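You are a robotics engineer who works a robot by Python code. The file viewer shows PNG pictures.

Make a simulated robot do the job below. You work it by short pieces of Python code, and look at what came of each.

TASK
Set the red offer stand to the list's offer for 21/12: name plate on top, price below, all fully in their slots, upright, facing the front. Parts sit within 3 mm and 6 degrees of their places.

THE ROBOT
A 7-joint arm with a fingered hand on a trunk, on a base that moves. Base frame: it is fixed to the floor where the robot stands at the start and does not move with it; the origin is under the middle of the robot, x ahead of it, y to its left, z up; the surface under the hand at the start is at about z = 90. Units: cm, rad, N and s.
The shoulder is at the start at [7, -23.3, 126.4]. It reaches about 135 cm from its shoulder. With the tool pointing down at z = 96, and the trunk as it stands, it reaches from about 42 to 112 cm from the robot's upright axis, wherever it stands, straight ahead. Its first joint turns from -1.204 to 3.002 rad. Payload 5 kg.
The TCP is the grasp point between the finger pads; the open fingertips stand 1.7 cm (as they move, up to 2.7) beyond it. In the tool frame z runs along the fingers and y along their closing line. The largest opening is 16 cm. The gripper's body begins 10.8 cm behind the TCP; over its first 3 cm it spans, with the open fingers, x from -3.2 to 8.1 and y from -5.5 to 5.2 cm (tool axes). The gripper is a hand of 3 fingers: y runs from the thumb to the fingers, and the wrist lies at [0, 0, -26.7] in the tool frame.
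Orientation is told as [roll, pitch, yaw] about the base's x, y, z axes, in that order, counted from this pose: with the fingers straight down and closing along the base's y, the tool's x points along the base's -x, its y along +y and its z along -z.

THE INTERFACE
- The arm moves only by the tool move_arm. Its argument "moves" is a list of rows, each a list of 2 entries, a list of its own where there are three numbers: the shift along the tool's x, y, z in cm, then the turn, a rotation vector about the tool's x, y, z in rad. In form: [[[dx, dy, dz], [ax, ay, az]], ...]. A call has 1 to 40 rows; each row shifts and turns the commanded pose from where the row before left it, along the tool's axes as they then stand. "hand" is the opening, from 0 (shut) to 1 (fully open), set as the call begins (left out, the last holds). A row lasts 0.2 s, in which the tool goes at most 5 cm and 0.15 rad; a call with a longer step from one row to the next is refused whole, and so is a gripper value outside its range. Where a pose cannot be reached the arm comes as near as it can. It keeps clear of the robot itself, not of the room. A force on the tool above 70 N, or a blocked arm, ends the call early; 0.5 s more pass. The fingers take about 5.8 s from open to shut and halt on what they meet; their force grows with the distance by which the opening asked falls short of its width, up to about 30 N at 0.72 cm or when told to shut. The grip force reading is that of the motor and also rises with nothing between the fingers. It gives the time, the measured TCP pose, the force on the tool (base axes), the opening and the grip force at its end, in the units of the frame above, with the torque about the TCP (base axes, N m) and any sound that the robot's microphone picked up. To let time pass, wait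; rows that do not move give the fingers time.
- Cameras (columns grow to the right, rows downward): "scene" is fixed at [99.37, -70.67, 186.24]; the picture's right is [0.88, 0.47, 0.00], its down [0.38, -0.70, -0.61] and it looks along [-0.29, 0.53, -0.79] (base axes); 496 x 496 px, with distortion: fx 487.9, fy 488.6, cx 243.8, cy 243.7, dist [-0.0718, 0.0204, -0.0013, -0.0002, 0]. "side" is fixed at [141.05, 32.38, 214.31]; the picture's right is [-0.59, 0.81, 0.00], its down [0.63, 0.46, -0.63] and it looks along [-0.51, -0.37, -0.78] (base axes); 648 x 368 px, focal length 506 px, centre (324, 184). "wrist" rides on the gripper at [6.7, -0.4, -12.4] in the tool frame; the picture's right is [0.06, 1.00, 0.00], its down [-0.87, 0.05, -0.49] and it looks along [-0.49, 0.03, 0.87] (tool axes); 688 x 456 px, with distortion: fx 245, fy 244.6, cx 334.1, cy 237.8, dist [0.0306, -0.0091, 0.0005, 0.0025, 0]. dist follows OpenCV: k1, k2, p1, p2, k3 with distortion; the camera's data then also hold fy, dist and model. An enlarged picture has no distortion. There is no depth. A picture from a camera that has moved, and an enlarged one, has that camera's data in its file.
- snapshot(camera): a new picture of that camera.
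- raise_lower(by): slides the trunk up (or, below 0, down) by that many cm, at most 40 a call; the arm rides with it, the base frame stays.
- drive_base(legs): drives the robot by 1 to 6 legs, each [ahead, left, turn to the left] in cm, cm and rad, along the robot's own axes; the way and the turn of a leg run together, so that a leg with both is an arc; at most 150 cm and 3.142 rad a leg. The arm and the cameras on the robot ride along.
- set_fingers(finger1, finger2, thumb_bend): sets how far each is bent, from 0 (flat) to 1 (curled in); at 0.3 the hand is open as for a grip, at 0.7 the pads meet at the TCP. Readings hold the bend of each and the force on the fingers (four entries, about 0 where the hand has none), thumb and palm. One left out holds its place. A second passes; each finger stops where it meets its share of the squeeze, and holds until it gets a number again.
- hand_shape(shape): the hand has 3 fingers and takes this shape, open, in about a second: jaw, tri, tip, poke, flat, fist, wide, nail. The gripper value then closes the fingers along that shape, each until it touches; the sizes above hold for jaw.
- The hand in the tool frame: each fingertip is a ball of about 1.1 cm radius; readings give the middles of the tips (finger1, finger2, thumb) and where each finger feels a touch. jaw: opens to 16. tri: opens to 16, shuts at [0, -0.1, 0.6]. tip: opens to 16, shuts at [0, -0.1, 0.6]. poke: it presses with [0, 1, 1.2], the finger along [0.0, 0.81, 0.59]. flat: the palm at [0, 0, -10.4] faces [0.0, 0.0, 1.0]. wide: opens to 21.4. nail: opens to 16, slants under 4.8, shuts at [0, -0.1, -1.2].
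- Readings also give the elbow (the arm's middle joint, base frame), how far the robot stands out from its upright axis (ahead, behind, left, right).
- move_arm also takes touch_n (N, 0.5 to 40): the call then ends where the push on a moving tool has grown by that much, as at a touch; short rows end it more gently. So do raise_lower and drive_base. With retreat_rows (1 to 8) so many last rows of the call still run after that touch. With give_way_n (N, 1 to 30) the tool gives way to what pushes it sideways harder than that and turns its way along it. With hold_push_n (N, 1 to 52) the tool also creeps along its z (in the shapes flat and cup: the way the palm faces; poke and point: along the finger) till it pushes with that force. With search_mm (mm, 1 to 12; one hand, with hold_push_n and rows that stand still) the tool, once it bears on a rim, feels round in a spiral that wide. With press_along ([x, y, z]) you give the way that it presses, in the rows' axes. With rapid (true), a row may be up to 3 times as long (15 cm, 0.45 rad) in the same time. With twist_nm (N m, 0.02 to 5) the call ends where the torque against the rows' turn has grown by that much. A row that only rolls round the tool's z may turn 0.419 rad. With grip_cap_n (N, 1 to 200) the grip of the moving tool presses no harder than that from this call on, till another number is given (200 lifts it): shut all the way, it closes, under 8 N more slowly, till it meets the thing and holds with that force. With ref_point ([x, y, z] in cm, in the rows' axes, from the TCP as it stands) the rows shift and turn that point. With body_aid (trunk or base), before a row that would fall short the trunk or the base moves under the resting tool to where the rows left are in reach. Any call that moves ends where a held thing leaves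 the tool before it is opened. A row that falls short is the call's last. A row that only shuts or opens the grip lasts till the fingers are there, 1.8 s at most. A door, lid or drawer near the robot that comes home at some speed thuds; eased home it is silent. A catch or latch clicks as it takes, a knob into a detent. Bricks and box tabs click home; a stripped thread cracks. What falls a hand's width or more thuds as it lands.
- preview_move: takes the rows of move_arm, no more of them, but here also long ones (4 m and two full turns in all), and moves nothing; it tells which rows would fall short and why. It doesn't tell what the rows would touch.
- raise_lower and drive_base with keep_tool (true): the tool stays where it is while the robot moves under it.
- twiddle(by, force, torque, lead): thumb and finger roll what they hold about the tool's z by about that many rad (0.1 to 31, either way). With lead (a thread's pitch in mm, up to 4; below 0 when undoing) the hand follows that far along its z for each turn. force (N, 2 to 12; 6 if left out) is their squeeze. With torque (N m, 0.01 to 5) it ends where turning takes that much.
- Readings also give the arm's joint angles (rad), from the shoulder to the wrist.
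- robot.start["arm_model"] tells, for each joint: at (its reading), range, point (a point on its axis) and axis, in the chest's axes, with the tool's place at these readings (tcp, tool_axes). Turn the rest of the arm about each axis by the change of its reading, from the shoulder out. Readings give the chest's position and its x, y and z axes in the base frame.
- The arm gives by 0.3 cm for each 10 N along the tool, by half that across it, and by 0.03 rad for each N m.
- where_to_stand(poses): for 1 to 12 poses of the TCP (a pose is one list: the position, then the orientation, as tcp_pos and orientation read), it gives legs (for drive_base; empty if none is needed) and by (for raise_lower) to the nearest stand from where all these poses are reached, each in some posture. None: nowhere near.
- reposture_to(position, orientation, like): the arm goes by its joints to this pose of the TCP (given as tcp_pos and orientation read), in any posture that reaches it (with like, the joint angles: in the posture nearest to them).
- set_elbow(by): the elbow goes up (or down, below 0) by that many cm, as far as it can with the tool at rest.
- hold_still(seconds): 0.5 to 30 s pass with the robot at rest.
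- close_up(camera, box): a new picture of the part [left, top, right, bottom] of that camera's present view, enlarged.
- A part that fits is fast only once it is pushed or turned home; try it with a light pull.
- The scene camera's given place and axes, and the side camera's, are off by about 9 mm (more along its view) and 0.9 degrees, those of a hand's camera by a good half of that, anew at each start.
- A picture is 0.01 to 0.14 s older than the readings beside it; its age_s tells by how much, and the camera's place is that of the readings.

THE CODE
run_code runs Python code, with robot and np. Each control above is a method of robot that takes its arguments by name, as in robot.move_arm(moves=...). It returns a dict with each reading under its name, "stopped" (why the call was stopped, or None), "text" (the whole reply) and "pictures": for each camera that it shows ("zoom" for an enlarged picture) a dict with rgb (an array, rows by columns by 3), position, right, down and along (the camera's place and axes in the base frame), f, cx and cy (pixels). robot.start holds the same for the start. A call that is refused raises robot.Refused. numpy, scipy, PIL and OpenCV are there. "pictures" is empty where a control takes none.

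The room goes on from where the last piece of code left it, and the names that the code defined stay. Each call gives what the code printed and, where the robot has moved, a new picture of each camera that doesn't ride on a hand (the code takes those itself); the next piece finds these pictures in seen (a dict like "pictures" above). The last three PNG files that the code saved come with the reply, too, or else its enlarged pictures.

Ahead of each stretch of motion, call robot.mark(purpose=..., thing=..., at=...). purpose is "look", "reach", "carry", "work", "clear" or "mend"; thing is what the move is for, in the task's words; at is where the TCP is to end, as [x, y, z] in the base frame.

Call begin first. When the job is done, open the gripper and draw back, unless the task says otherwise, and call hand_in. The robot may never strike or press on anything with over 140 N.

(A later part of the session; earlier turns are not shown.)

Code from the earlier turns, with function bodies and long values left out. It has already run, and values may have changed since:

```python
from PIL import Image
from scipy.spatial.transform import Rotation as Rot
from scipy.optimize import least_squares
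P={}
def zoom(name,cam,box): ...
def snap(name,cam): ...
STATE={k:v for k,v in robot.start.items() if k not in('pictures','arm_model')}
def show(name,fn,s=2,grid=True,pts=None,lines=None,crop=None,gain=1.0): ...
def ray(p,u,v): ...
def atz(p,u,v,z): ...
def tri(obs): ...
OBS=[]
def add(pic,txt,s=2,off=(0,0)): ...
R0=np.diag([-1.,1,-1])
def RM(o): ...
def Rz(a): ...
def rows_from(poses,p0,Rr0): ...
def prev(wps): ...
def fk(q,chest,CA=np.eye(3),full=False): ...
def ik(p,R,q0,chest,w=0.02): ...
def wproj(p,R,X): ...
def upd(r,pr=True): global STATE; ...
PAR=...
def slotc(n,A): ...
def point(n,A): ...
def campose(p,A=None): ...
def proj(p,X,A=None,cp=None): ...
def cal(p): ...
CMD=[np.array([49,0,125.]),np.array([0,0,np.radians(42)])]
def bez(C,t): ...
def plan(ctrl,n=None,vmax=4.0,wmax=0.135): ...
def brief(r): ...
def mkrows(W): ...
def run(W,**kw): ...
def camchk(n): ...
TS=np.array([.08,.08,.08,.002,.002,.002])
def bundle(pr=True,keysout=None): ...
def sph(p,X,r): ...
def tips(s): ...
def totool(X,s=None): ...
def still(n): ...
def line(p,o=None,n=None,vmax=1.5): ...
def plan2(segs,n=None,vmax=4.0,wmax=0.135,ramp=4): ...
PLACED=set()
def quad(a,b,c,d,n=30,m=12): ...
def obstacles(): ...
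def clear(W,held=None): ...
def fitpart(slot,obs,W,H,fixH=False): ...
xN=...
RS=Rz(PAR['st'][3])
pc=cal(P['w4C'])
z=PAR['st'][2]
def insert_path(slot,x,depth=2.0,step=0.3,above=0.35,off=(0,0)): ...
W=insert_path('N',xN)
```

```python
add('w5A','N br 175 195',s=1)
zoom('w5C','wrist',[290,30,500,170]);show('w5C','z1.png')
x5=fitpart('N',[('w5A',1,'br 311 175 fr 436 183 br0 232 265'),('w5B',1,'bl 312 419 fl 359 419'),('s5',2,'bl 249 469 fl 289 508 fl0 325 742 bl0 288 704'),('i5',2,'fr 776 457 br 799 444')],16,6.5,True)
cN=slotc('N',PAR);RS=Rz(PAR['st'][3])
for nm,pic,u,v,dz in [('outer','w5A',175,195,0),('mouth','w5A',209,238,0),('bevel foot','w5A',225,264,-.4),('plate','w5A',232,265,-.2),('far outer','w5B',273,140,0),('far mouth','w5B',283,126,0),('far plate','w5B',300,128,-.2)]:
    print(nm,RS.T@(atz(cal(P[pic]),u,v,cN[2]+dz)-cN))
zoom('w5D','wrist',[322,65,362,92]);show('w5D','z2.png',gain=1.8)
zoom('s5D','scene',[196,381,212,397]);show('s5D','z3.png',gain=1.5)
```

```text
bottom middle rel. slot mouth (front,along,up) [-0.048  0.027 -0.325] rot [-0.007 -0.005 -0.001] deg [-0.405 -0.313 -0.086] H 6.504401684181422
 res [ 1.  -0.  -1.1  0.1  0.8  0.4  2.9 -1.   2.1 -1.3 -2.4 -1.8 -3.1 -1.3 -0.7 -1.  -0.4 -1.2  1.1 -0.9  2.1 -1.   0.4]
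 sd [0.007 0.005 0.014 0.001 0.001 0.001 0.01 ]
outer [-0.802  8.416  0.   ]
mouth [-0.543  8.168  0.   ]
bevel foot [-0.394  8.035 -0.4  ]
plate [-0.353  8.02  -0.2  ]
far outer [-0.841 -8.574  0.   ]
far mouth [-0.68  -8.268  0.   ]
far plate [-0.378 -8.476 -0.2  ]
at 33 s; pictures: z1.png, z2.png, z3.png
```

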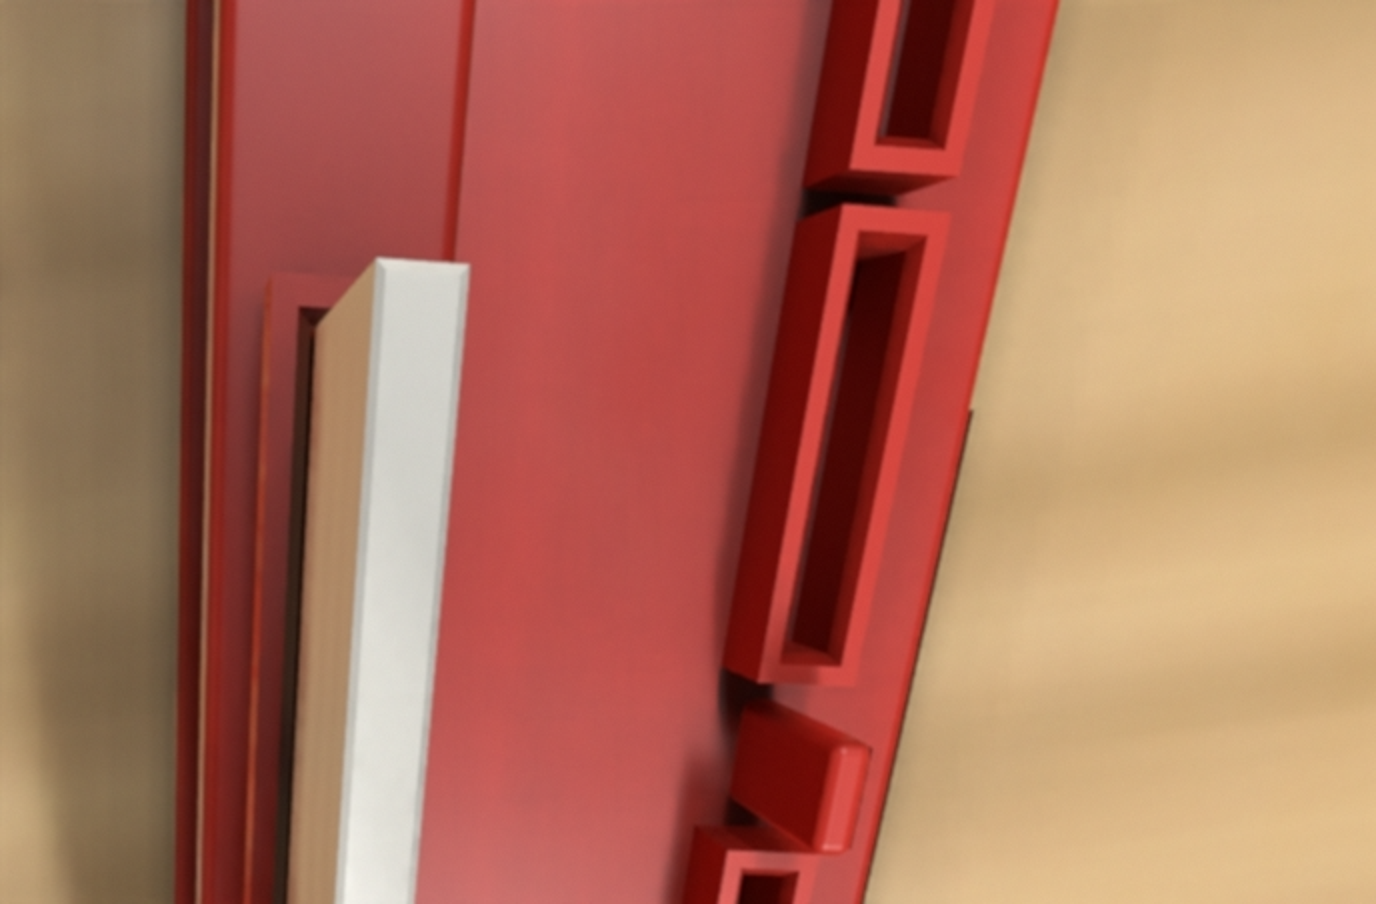

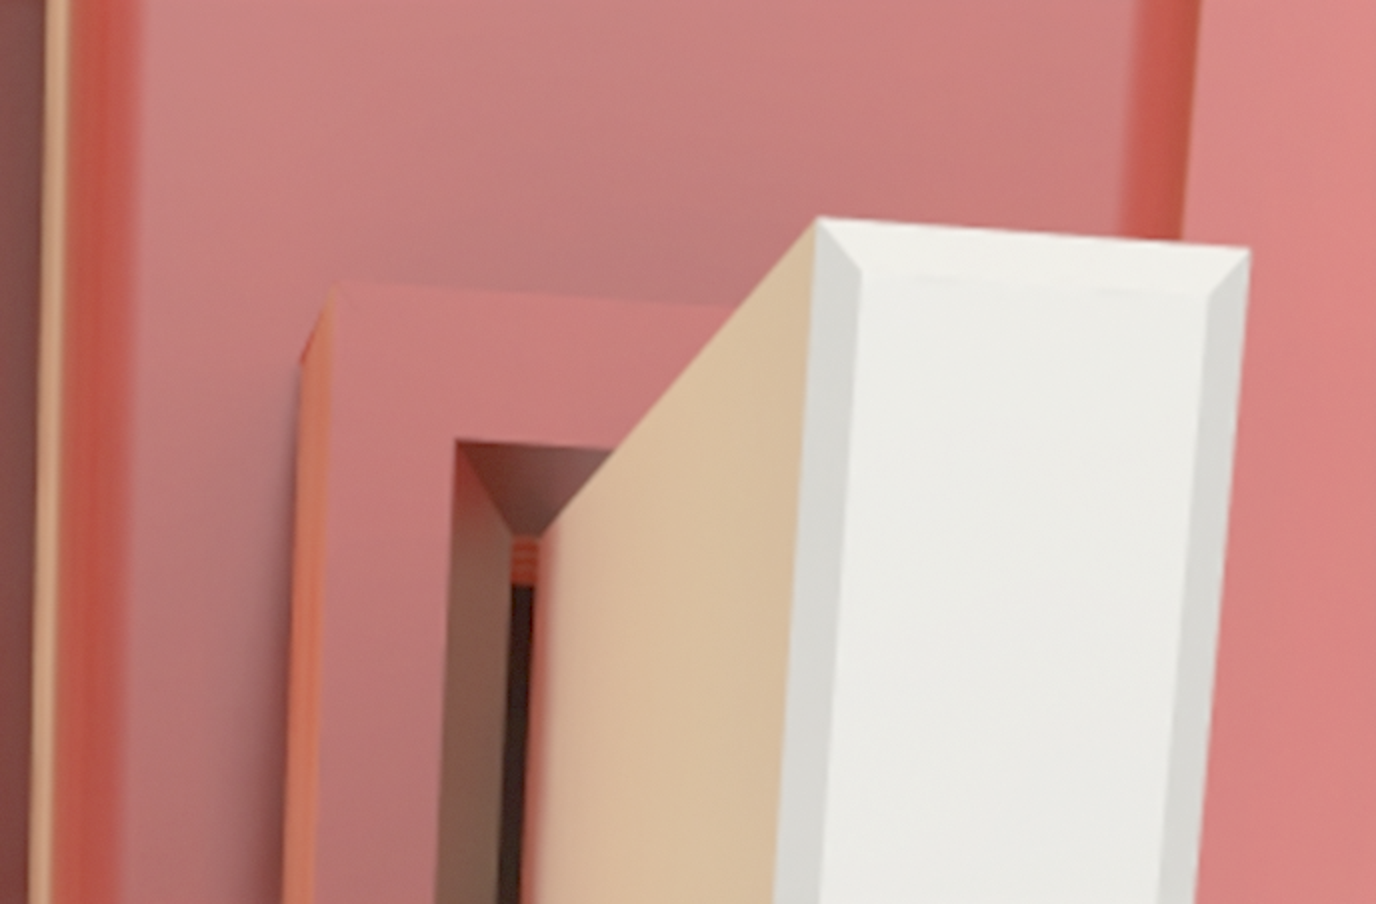

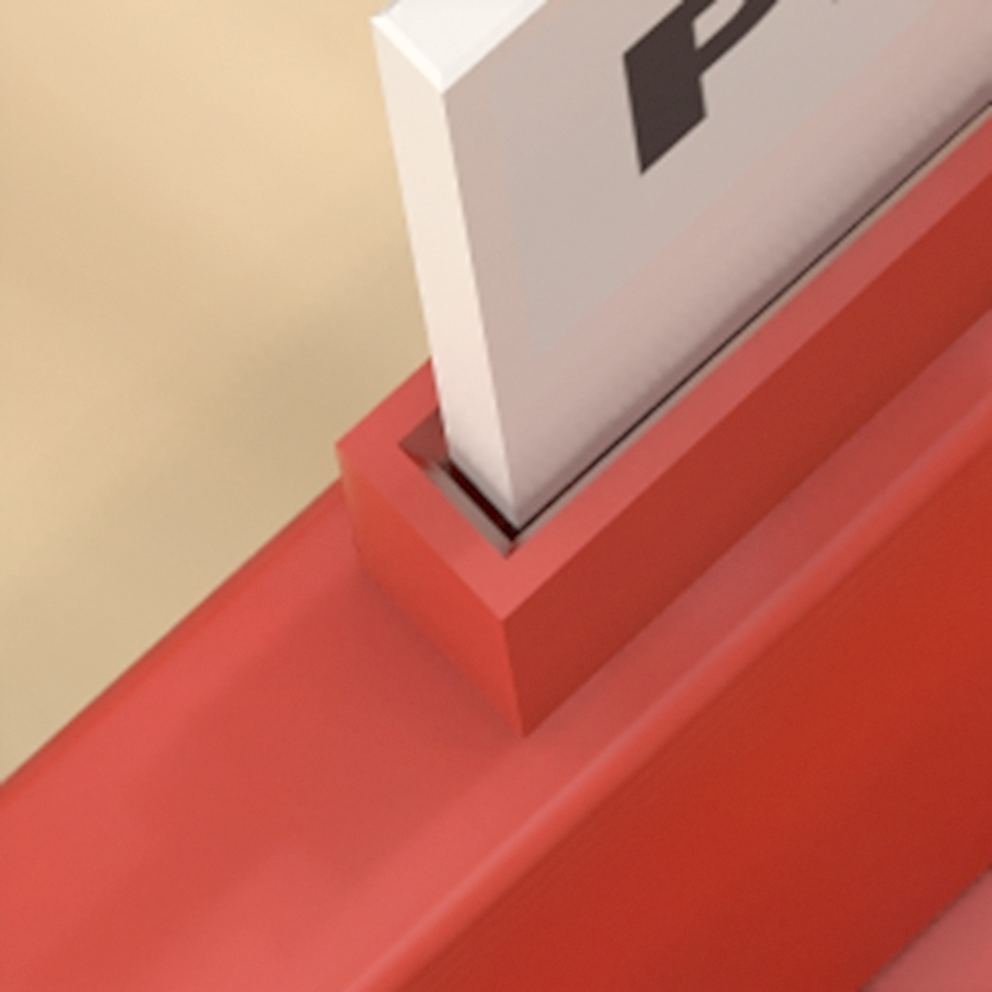

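```python
robot.mark(purpose='work',thing='name plate PANETONE',at=[81.03,-37.13,104.75])
p=CMD[0].copy();o=CMD[1].copy();sh=RS@[-0.02,-0.02,0]
W=[np.r_[p+sh-[0,0,d],o] for d in[.1,.25,.45,.7,.95,1.2,1.4,1.55,1.67,1.77]]
r=run(W,touch_n=12)
zoom('s6','scene',[185,345,245,405]);show('s6','z2.png')
zoom('i6','side',[205,160,305,217]);show('i6','z3.png')
zoom('w6A','wrist',[310,50,390,103]);zoom('w6B','wrist',[275,260,395,340]);Image.fromarray(np.hstack([P['w6A']['rgb'],P['w6B']['rgb']])).save('z1.png')
```

```text
t 35.4 stopped None | tcp [81.0, -37.2, 105.03] [0.052, 0.0, -1.891] | cmd [ 81.025 -37.133 104.74 ] [ 0.052  0.    -1.891]
  F [-0.1, -1.7, 6.8] M [-0.02, -0.03, 0.02] open 0.35 grip 19.3 [9.4, 9.5, 0.1, 0.1, 18.6, 0.0] [[1.51, 1.18, 0.59], [-1.53, 1.18, 0.64], [0.05, -1.16, 0.35]]
  q [1.997, 0.787, -2.178, 1.71, -1.218, 0.199, 2.772] chest [0.51, -0.69, 138.42]
   {'touch': [[1.43, 0.43, 0.48], [-1.47, 0.36, 0.54], [0.0, -0.15, 0.51]], "joints allow a turn about the tool's z of": [0.175, -5.76]}
at 35 s; pictures: scene, side, z2.png, z3.png, z1.png
```

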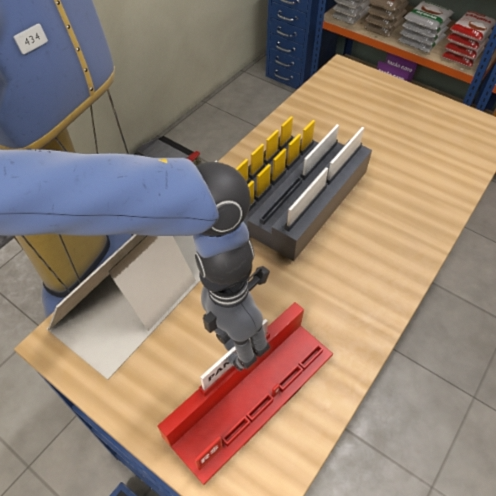

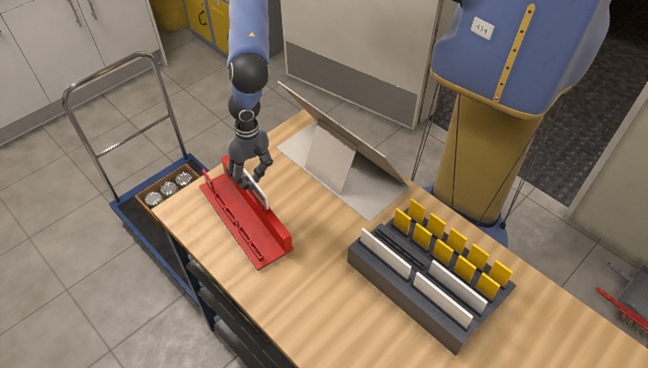

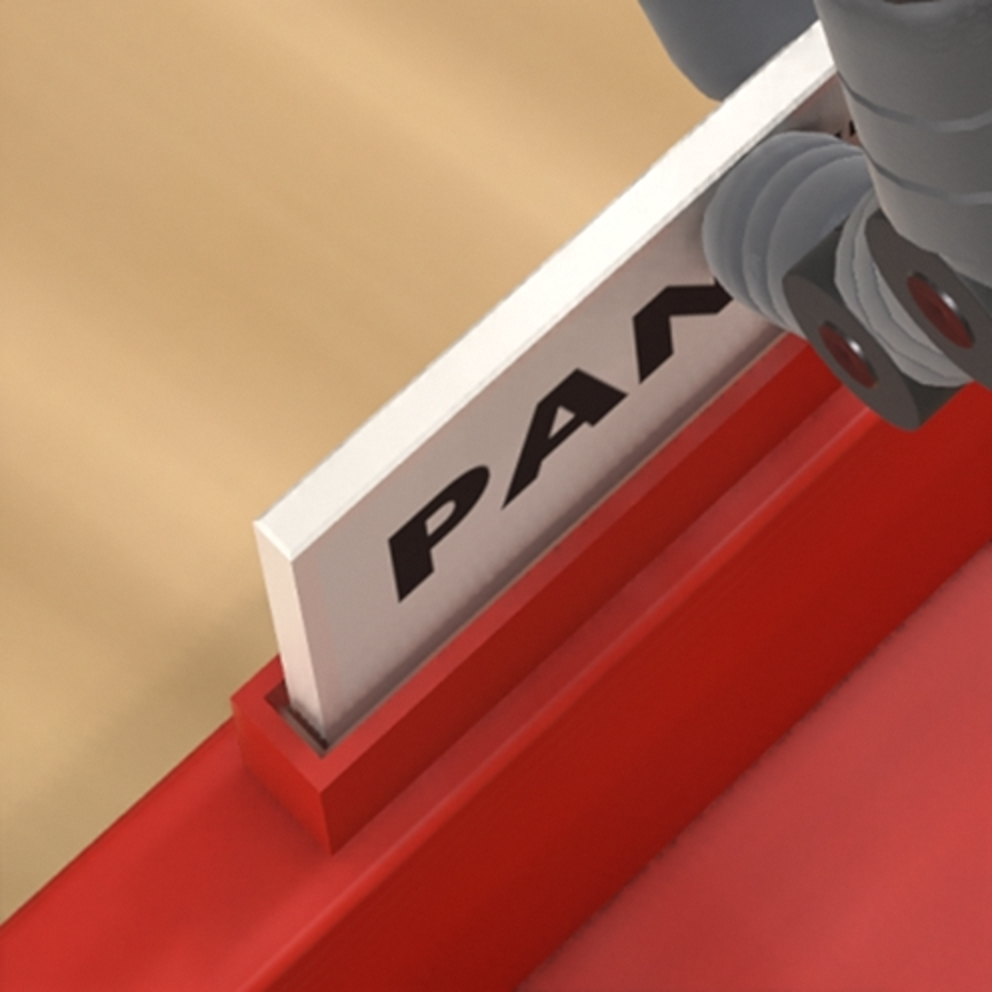

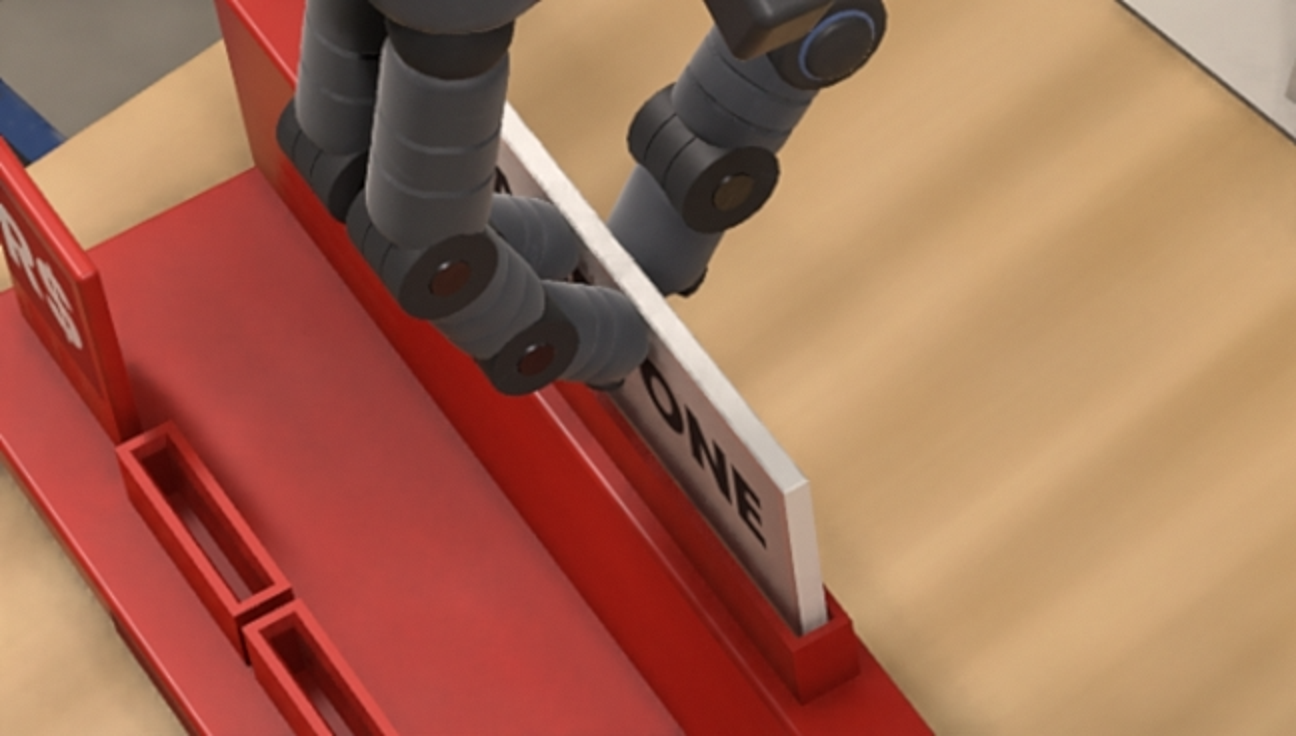

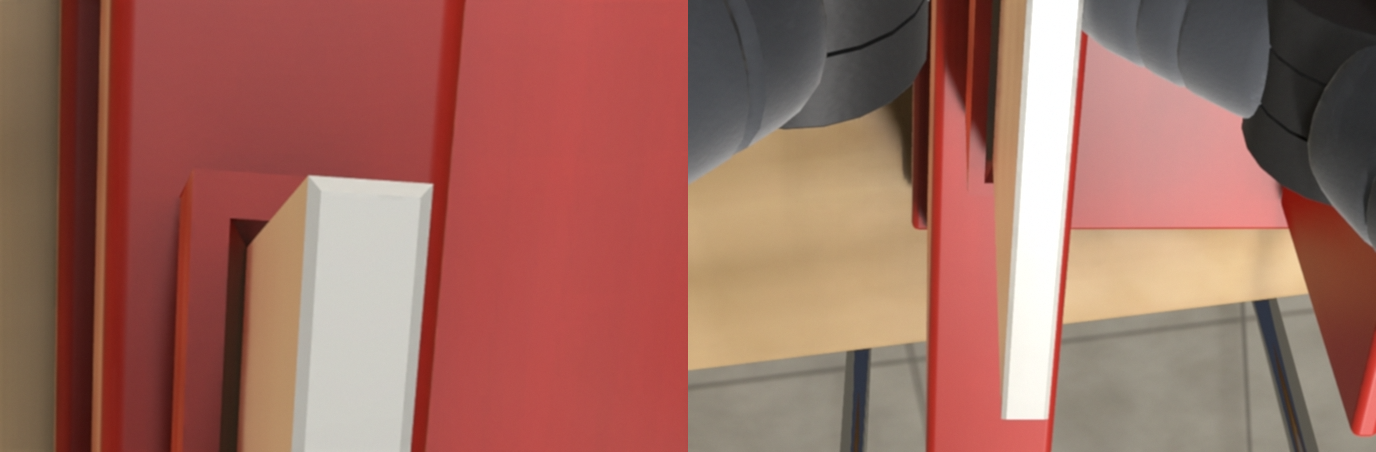

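```python
def fittop(slot,obs,W,H):
    c=slotc(slot,PAR);RS=Rz(PAR['st'][3]);O=[]
    for pic,s,txt in obs:
        t=txt.split()
        for i in range(0,len(t),3): O.append((pic,t[i],float(t[i+1])/s,float(t[i+2])/s))
    def pt(x,k): return c+RS@(x[:3]+Rot.from_rotvec([x[3],0,x[4]]).apply([.3 if k[0]=='f' else -.3,W/2 if k[1]=='r' else -W/2,0]))
    s=least_squares(lambda x:np.r_[np.concatenate([proj(P[o[0]],pt(x,o[1]))-o[2:4] for o in O]),x[3:]/.02],[0,0,H-2,0,0]);x=s.x
    print(slot,'top middle',x[:3],'depth',round(H-x[2],2),'tilt,yaw deg',np.degrees(x[3:]),'res',np.round(s.fun,1));return x
fittop('N',[('w6A',1,'br 308 175 fr 433 183'),('w6B',1,'bl 314 419 fl 360 419'),('s6',2,'bl 254 522 fl 293 561'),('i6',2,'fr 785 493 br 808 480')],16,6.5)
fittop('N',[('s6',2,'bl 254 522 fl 293 561'),('i6',2,'fr 785 493 br 808 480')],16,6.5)
print(PAR['rz'][2]-PAR['sC0.fl0'][2],PAR['rz'][1]-PAR['sB0.fl0'][2],PAR['sC0.fl'][2]-PAR['sC0.fl0'][2])
for pic,u,v,nm in [('s4',331,853,'N.fl'),('i4',802,703,'N.fr'),('siB',675,611,'d4.fr'),('scA',718,603,'d1.fl')]:
    X=point(nm,PAR);hs=np.linspace(1.5,2.3,81);e=[np.linalg.norm(proj(P[pic],X-[0,0,h])-[u/2,v/2]) for h in hs];print(nm,hs[np.argmin(e)])
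```

```text
N top middle [-0.174  0.003  4.67 ] depth 1.83 tilt,yaw deg [-0.182  0.047] res [ 1.  -0.5 -0.6 -0.5  1.6  0.   1.8 -0.5 -4.3  0.2 -4.7  0.5  1.4  0.5  2.2  0.4 -0.2  0. ]
N top middle [-0.074  0.05   4.81 ] depth 1.69 tilt,yaw deg [-0.068  0.064] res [ 0.2 -0.2 -0.2  0.2 -0.4  0.   0.5 -0.1 -0.1  0.1]
6.65680049859202 8.376951988248265 1.496253643903941
N.fl 1.93
N.fr 1.88
d4.fr 1.91
d1.fl 1.83
at 35 s; pictures: none, as the robot has not moved
```

```python
RRk=Rz(-0.153);c0=np.r_[PAR['C0'][:2],PAR['rz'][2]]
for pic,u,v in[('w3A',315,175),('w3A',439,183),('w3B',302,245),('w3B',373,246),('s3',205/2,780/2),('s3',224/2,790/2)]: print(pic,RRk.T@(atz(cal(P[pic]),u,v,c0[2])-c0))
PLACED.add('N')
p=CMD[0].copy();o=CMD[1].copy()
robot.mark(purpose='clear',thing='name plate PANETONE',at=(p+[0,0,4.5]).tolist())
r=run([np.r_[p+[0,0,d],o] for d in[.05,.15,.2,.3,1.0,2.3,3.7,4.5]],hand=0.125)
def reach_path(t,dz=3.6,roll=0.053,dx=0.12):
    x,y,z=CMD[0];g=np.r_[PAR[t][:2],PAR['rz']['ABCD'.index(t[0])]]+RRk@[dx,-0.03,0];yr=np.pi/2+PAR[t][2]+0.003;ys=CMD[1][2]
    return g,plan2([[[x,y,116,.03,0,ys],[86,-15,116,0,0,ys+1.0],[80,g[1]+6,115,0,0,yr-.6],[g[0],g[1],116,roll,0,yr],[g[0],g[1],112,roll,0,yr],[g[0],g[1],g[2]+dz,roll,0,yr]]],wmax=.14,vmax=4.3)
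g,W=reach_path('A3');cl=clear(W);print(len(W),cl);pv=robot.preview_move(moves=mkrows(W));print(pv['text'])
if 'every row' in pv['text'] and len(W)<=40 and cl.get('easel',9)>3 and min(cl.values())>1:
    robot.mark(purpose='reach',thing='digit 2',at=(g-[0,0,.55]).tolist())
    r=run(W)
    zoom('w7','wrist',[230,120,470,320]);show('w7','z1.png',pts=[proj(P['w7'],point(n+'.'+k,PAR)) for n in['A2','A3','A4'] for k in['bl','fl','br','fr']])
    zoom('s7','scene',[190,315,280,405]);show('s7','z2.png');zoom('i7','side',[205,155,315,217]);show('i7','z3.png')
```

```text
w3A [ 0.139 -7.996  0.   ]
w3A [-0.463 -7.995  0.   ]
w3B [0.144 8.109 0.   ]
w3B [-0.467  8.1    0.   ]
s3 [-0.483 -7.941  0.   ]
s3 [ 0.067 -7.935  0.   ]
t 38.9 stopped None | tcp [80.96, -37.17, 109.17] [0.051, 0.002, -1.893] | cmd [ 81.025 -37.133 109.24 ] [ 0.052  0.    -1.891]
  F [-0.5, 0.5, 0.3] M [-0.01, 0.01, -0.01] open 2.11 grip 0.1 [0.1, 0.1, 0.1, 0.0, 0.1, 0.1] [[1.46, 2.0, 0.64], [-1.53, 2.02, 0.6], [0.0, -2.18, 0.52]]
  q [2.046, 0.787, -2.162, 1.712, -1.265, 0.237, 2.765] chest [0.69, -0.6, 138.39]
   {"joints allow a turn about the tool's z of": [0.175, -5.76]}
29 {'A2': 3.3, 'A3': 2.3, 'A4': 3.4, 'B3': 3.1, 'in N': 2.5}
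every row is in reach
fingertips at the last pose, as now bent (base frame): [[58.1, 22.2, 102.7], [58.6, 25.2, 102.7], [62.5, 23.1, 102.6]]
t 45.7 stopped None | tcp [60.31, 23.49, 103.31] [0.053, -0.003, 1.416] | cmd [ 60.121  23.255 103.308] [0.053 0.    1.42 ]
  F [-0.8, -0.3, -0.9] M [-0.02, 0.02, 0.01] open 2.1 grip 0.0 [0.0, 0.0, 0.0, 0.0, 0.0, 0.0] [[1.46, 2.0, 0.64], [-1.53, 2.02, 0.6], [0.0, -2.18, 0.52]]
  q [2.082, -0.133, -2.135, 1.796, -0.822, 0.407, 0.511] chest [0.57, -0.01, 138.38]
   {"joints allow a turn about the tool's z of": [2.618, -2.094]}
at 46 s; pictures: scene, side, z1.png, z2.png, z3.png
```

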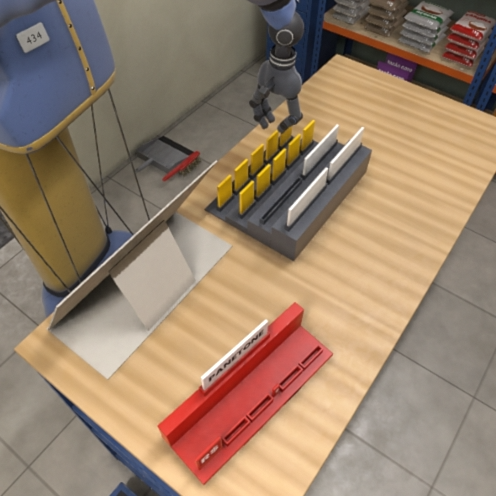

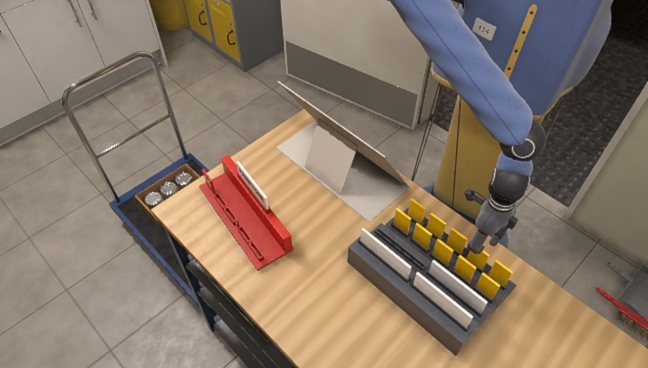

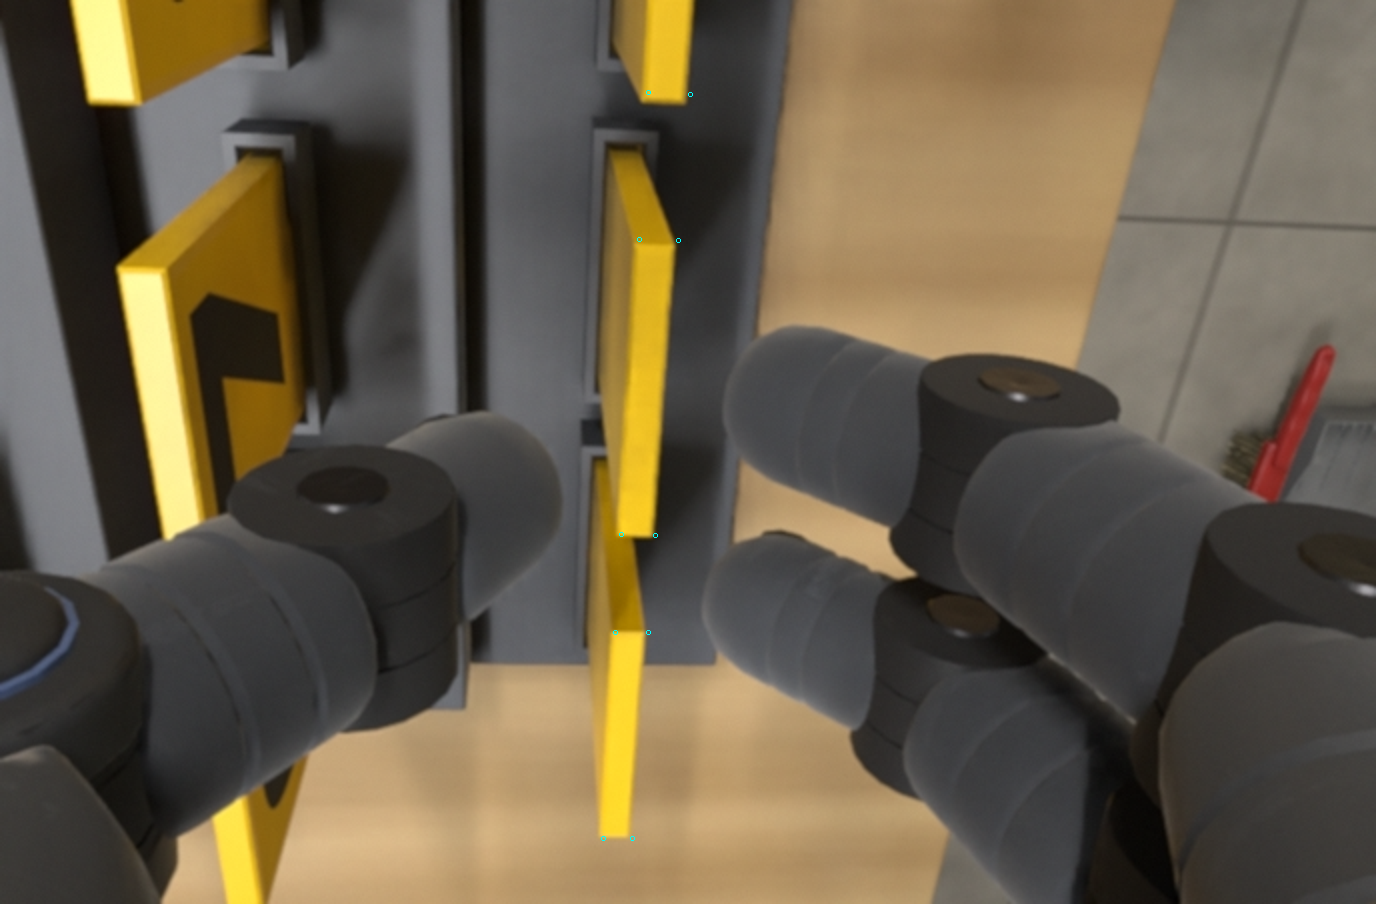

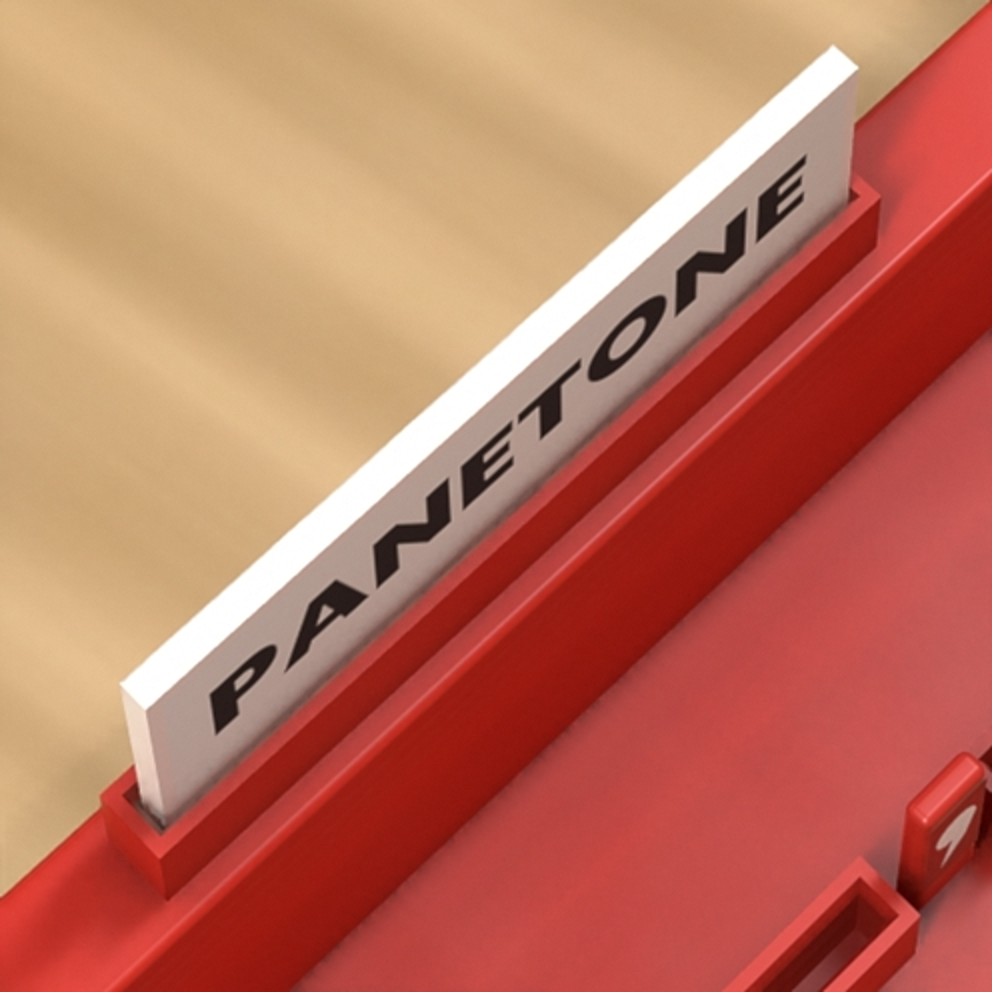

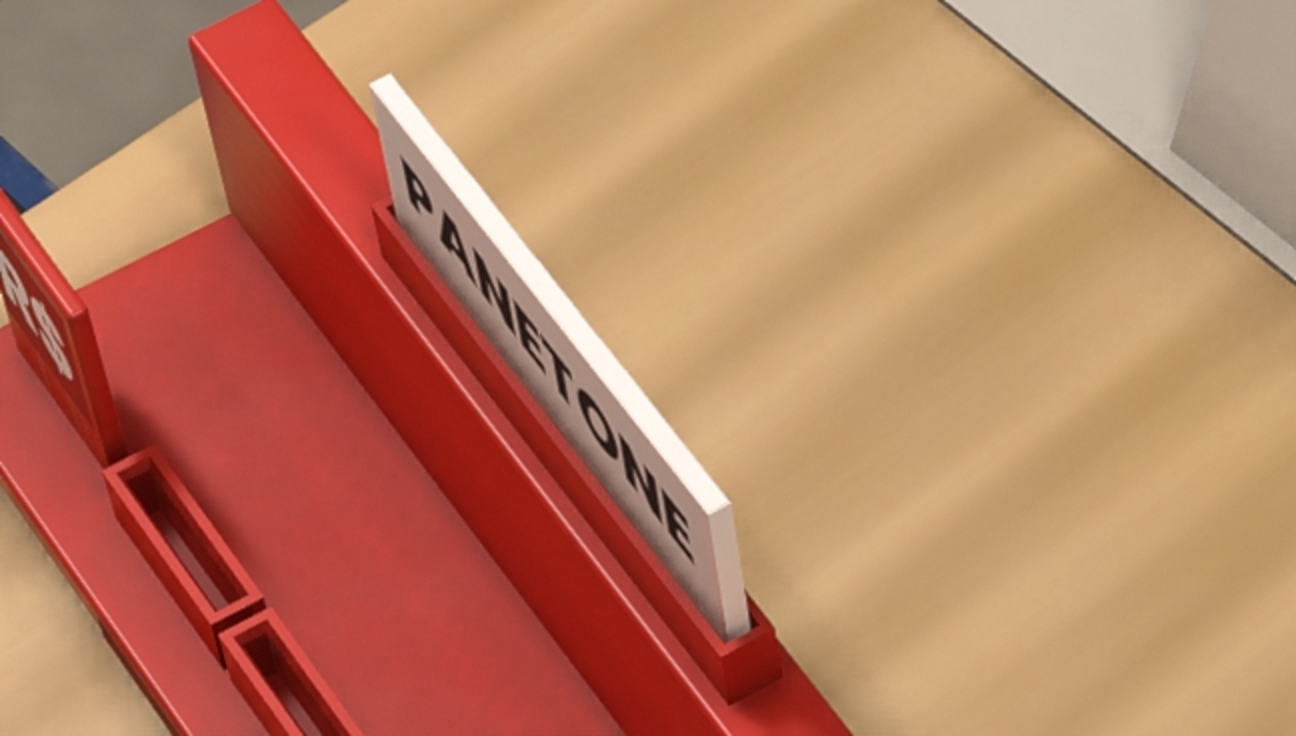

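```python
fittop('N',[('s7',2,'bl 120 683 fl 146 709 br 833 44 fr 859 68'),('i7',2,'fl 370 83 bl 391 73 fr 710 514 br 731 503')],16,6.5)
ws=[P[n] for n in['w0','w1','w2','w3','w4','w5A','w6A','w7']]
CT=np.mean([RM(p['state']['orientation']).T@(p['position']-np.array(p['state']['tcp_pos'])) for p in ws],0)
CR=Rot.from_matrix([RM(p['state']['orientation']).T@np.c_[p['right'],p['down'],p['along']] for p in ws]).mean().as_matrix();print(CT)
def pnp(pics):
    k='t_%.1f'%P[pics[0]]['state']['time'];ob=[o for o in OBS if o[0] in pics]
    def f(x):
        A=dict(PAR);A[k]=x;return np.r_[np.concatenate([proj(P[o[0]],point(o[1],PAR),A)-o[2:4] for o in ob])/.7,x/(TS*1.5)]
    s=least_squares(f,np.zeros(6));PAR[k]=s.x;print('pnp',s.x,'rms',np.sqrt((s.fun[:-6]**2).mean())*.7)
def toolpose(p):
    o,C=campose(p);e=PAR['c_wrist'];Cn=C@Rot.from_rotvec(e[3:]).as_matrix().T;on=o-Cn@e[:3];R=Cn@CR.T;R=Rot.from_matrix(R).as_matrix();return on-R@CT,R
tp,tR=toolpose(P['w3A']);HELD=tR.T@(c0+RRk@[-.16,.05,0]-tp);print('plate top in tool',HELD,tR.T@RRk[:,1])
add('w7','A2 fr 643 102 br 687 104; A3 fl 636 242 bl 675 243 fr 618 536 br 654 537; A4 fl 612 631 bl 645 632 fr 600 837 br 629 837; B2 fr 88 104 br 137 106; B3 fl 117 267 bl 165 268')
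pnp(['w7'])
def grasp_pose(t,pic,d=0.55,yt=0.12,roll=0.053):
    tp,tR=toolpose(P[pic]);top=np.r_[PAR[t][:2],PAR['rz']['ABCD'.index(t[0])]]
    Rg=RM([roll,0,np.pi/2+PAR[t][2]]);pg=top-Rg@[0,yt,-d]
    print('tool by camera',tp,Rot.from_matrix(tR@R0.T).as_euler('xyz'),'goal',pg)
    return CMD[0]+pg-tp,Rot.from_matrix(Rg@tR.T@RM(CMD[1])@R0.T).as_euler('xyz')
pg,og=grasp_pose('A3','w7',yt=HELD[1]);print(pg,og)
if np.linalg.norm(pg[:2]-CMD[0][:2])<.6:
    r=run(line(pg,og,vmax=1.0),touch_n=5)
    if r['stopped'] is None: r=run(still(5),hand=0.0)
    zoom('w8','wrist',[280,160,400,290]);show('w8','z1.png')
    zoom('s8','scene',[240,105,310,175]);show('s8','z2.png')
```

```text
N top middle [0.026 0.04  4.751] depth 1.75 tilt,yaw deg [-0.166  0.027] res [-0.4 -0.  -0.6  0.3  0.3 -0.1  0.1 -0.7 -0.6  0.2 -0.2 -0.1 -0.4  0.7  0.5  0.2 -0.1  0. ]
[  6.672  -0.427 -12.424]
plate top in tool [-0.071  0.133 -0.499] [-1.     0.004  0.001]
pnp [ 0.06  -0.126 -0.15  -0.005 -0.     0.002] rms 0.7731703595302324
tool by camera [ 60.343  23.347 103.274] [ 0.054 -0.007  1.414] goal [60.11  23.287 99.151]
[59.888 23.194 99.185] [0.052 0.007 1.423]
t 48.0 stopped None | tcp [60.16, 23.28, 99.08] [0.053, 0.004, 1.415] | cmd [59.888 23.194 99.185] [0.052 0.007 1.423]
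  F [0.7, 0.1, -0.3] M [-0.01, -0.01, 0.02] open 2.1 grip 0.1 [0.0, 0.0, 0.0, 0.1, 0.0, 0.1] [[1.46, 2.0, 0.64], [-1.53, 2.02, 0.6], [0.0, -2.18, 0.52]]
  q [2.026, -0.154, -2.164, 1.782, -0.819, 0.358, 0.506] chest [0.59, -0.01, 138.38]
   {"joints allow a turn about the tool's z of": [2.618, -1.745]}
t 50.2 stopped None | tcp [60.15, 23.29, 99.1] [0.053, 0.004, 1.415] | cmd [59.888 23.194 99.185] [0.052 0.007 1.423]
  F [-0.7, -0.8, 0.5] M [-0.01, 0.03, -0.03] open 0.4 grip 20.2 [8.5, 8.8, 0.0, 0.0, 16.9, 0.0] [[1.43, 1.18, 0.47], [-1.48, 1.23, 0.64], [0.11, -1.07, 0.41]]
  q [2.026, -0.152, -2.162, 1.782, -0.819, 0.358, 0.506] chest [0.58, -0.01, 138.38]
   {'mean force': [-0.13, 0.22, -0.09], 'touch': [[1.45, 0.48, 0.56], [-1.5, 0.43, 0.64], [0.05, -0.23, 0.41]], "joints allow a turn about the tool's z of": [2.618, -1.745]}
at 50 s; pictures: scene, side, z1.png, z2.png
```

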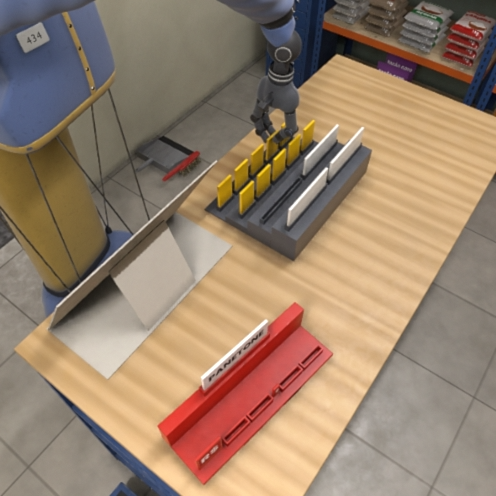

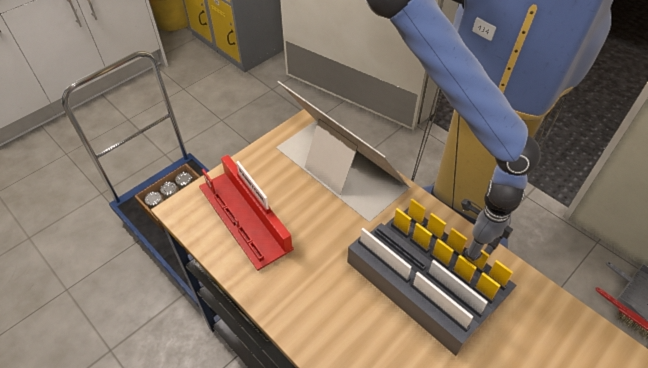

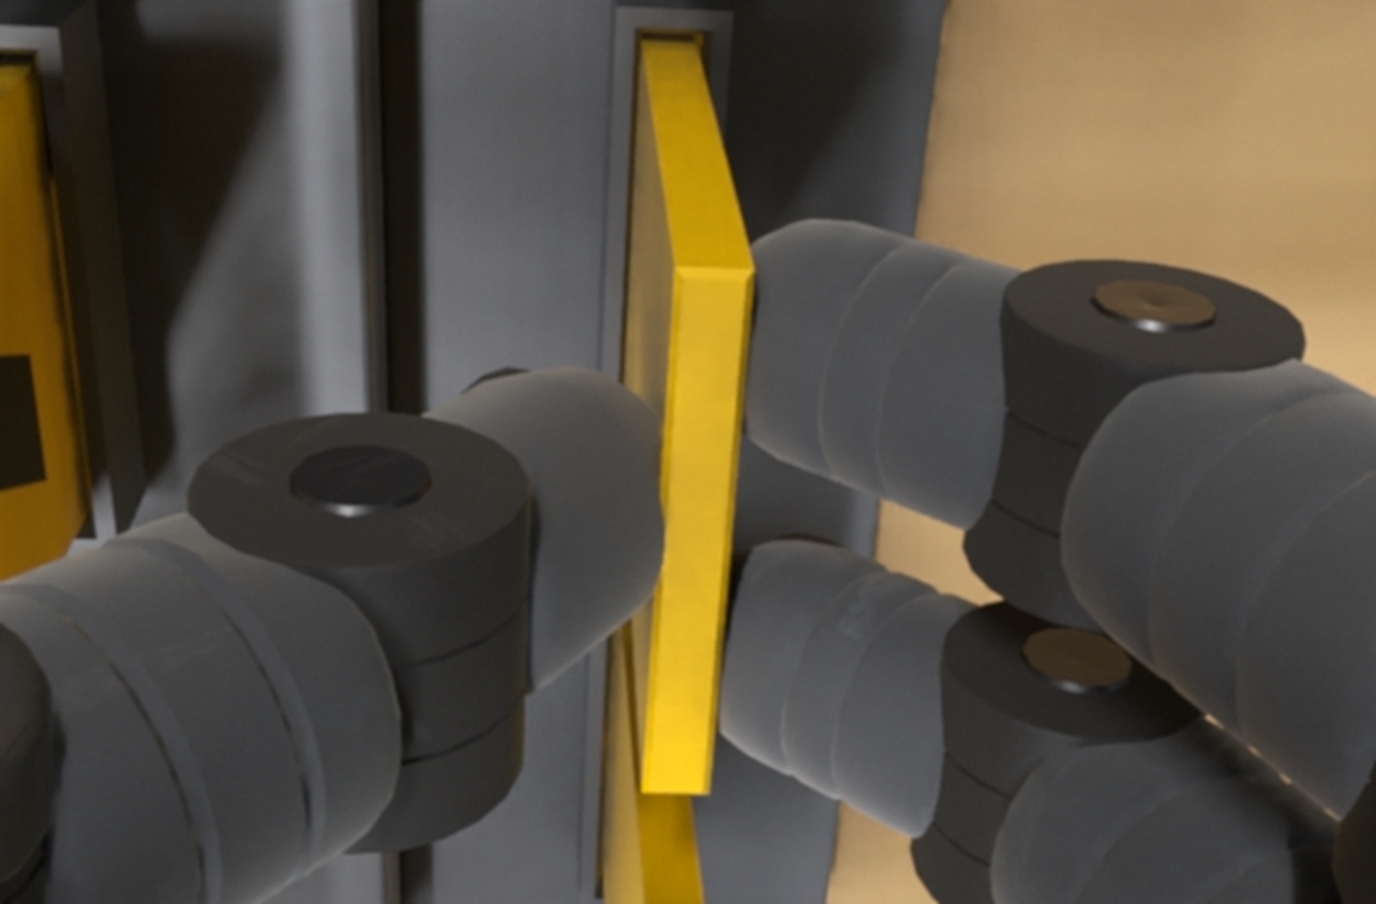

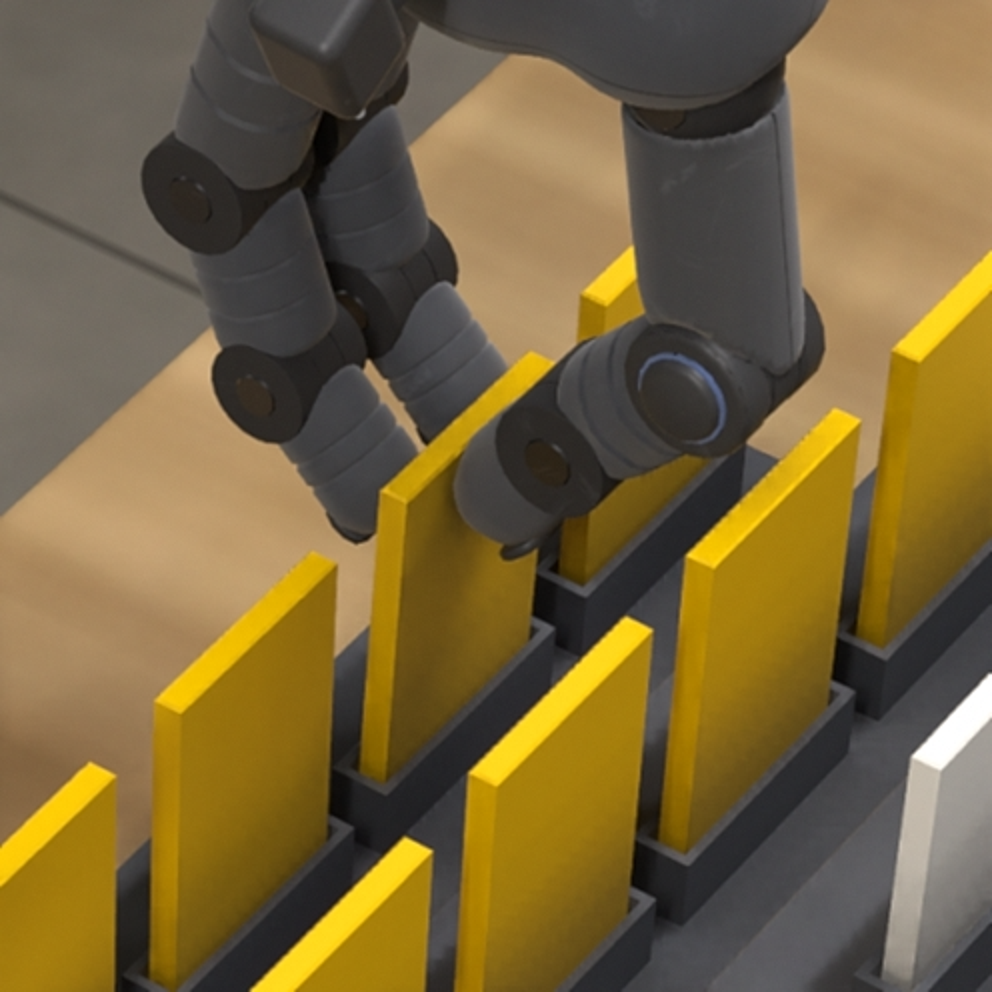

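```python
def in_tool(pic,u,v,axis,val):
    p=P[pic];tp,tR=toolpose(p);o,d=ray(cal(p),u,v);o=tR.T@(o-tp);d=tR.T@d;return o+d*(val-o[axis])/d[axis]
X,e=tri([(cal(P['w3']),417/2,521/2),(cal(P['s3']),561/2,570/2)]);tp,tR=toolpose(P['w3']);print('thumb mid knuckle shut',tR.T@(X-tp),e)
zoom('w8k','wrist',[150,225,300,325]);show('w8k','z1.png',gain=1.8)
for u,v in[(339,545),(360,515),(430,491),(497,530),(345,570)]: print(in_tool('w3',u/2,v/2,0,1.35))
print('tile top',[in_tool('w8',u/2,v/2,2,-.57) for u,v in[(675,265),(754,267),(642,793),(710,795)]])
print('tile near edge',[in_tool('w8',u/2,v/2,0,2.5) for u,v in[(675,265),(754,267),(640,40),(697,42)]])
```

```text
thumb mid knuckle shut [ 1.528 -4.946 -5.563] [np.float64(0.1178167072599447), np.float64(0.11781670725994825)]
[ 1.35  -6.125 -5.917]
[ 1.35  -6.262 -4.994]
[ 1.35  -5.353 -4.033]
[ 1.35  -3.593 -5.303]
[ 1.35  -5.667 -6.554]
tile top [array([ 2.438, -0.203, -0.57 ]), array([ 2.454,  0.396, -0.57 ]), array([-2.57, -0.19, -0.57]), array([-2.561,  0.424, -0.57 ])]
tile near edge [array([ 2.5  , -0.21 , -0.739]), array([ 2.5  ,  0.384, -0.696]), array([ 2.5  , -0.473,  6.384]), array([2.5  , 0.163, 6.436])]
at 50 s; pictures: z1.png
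```

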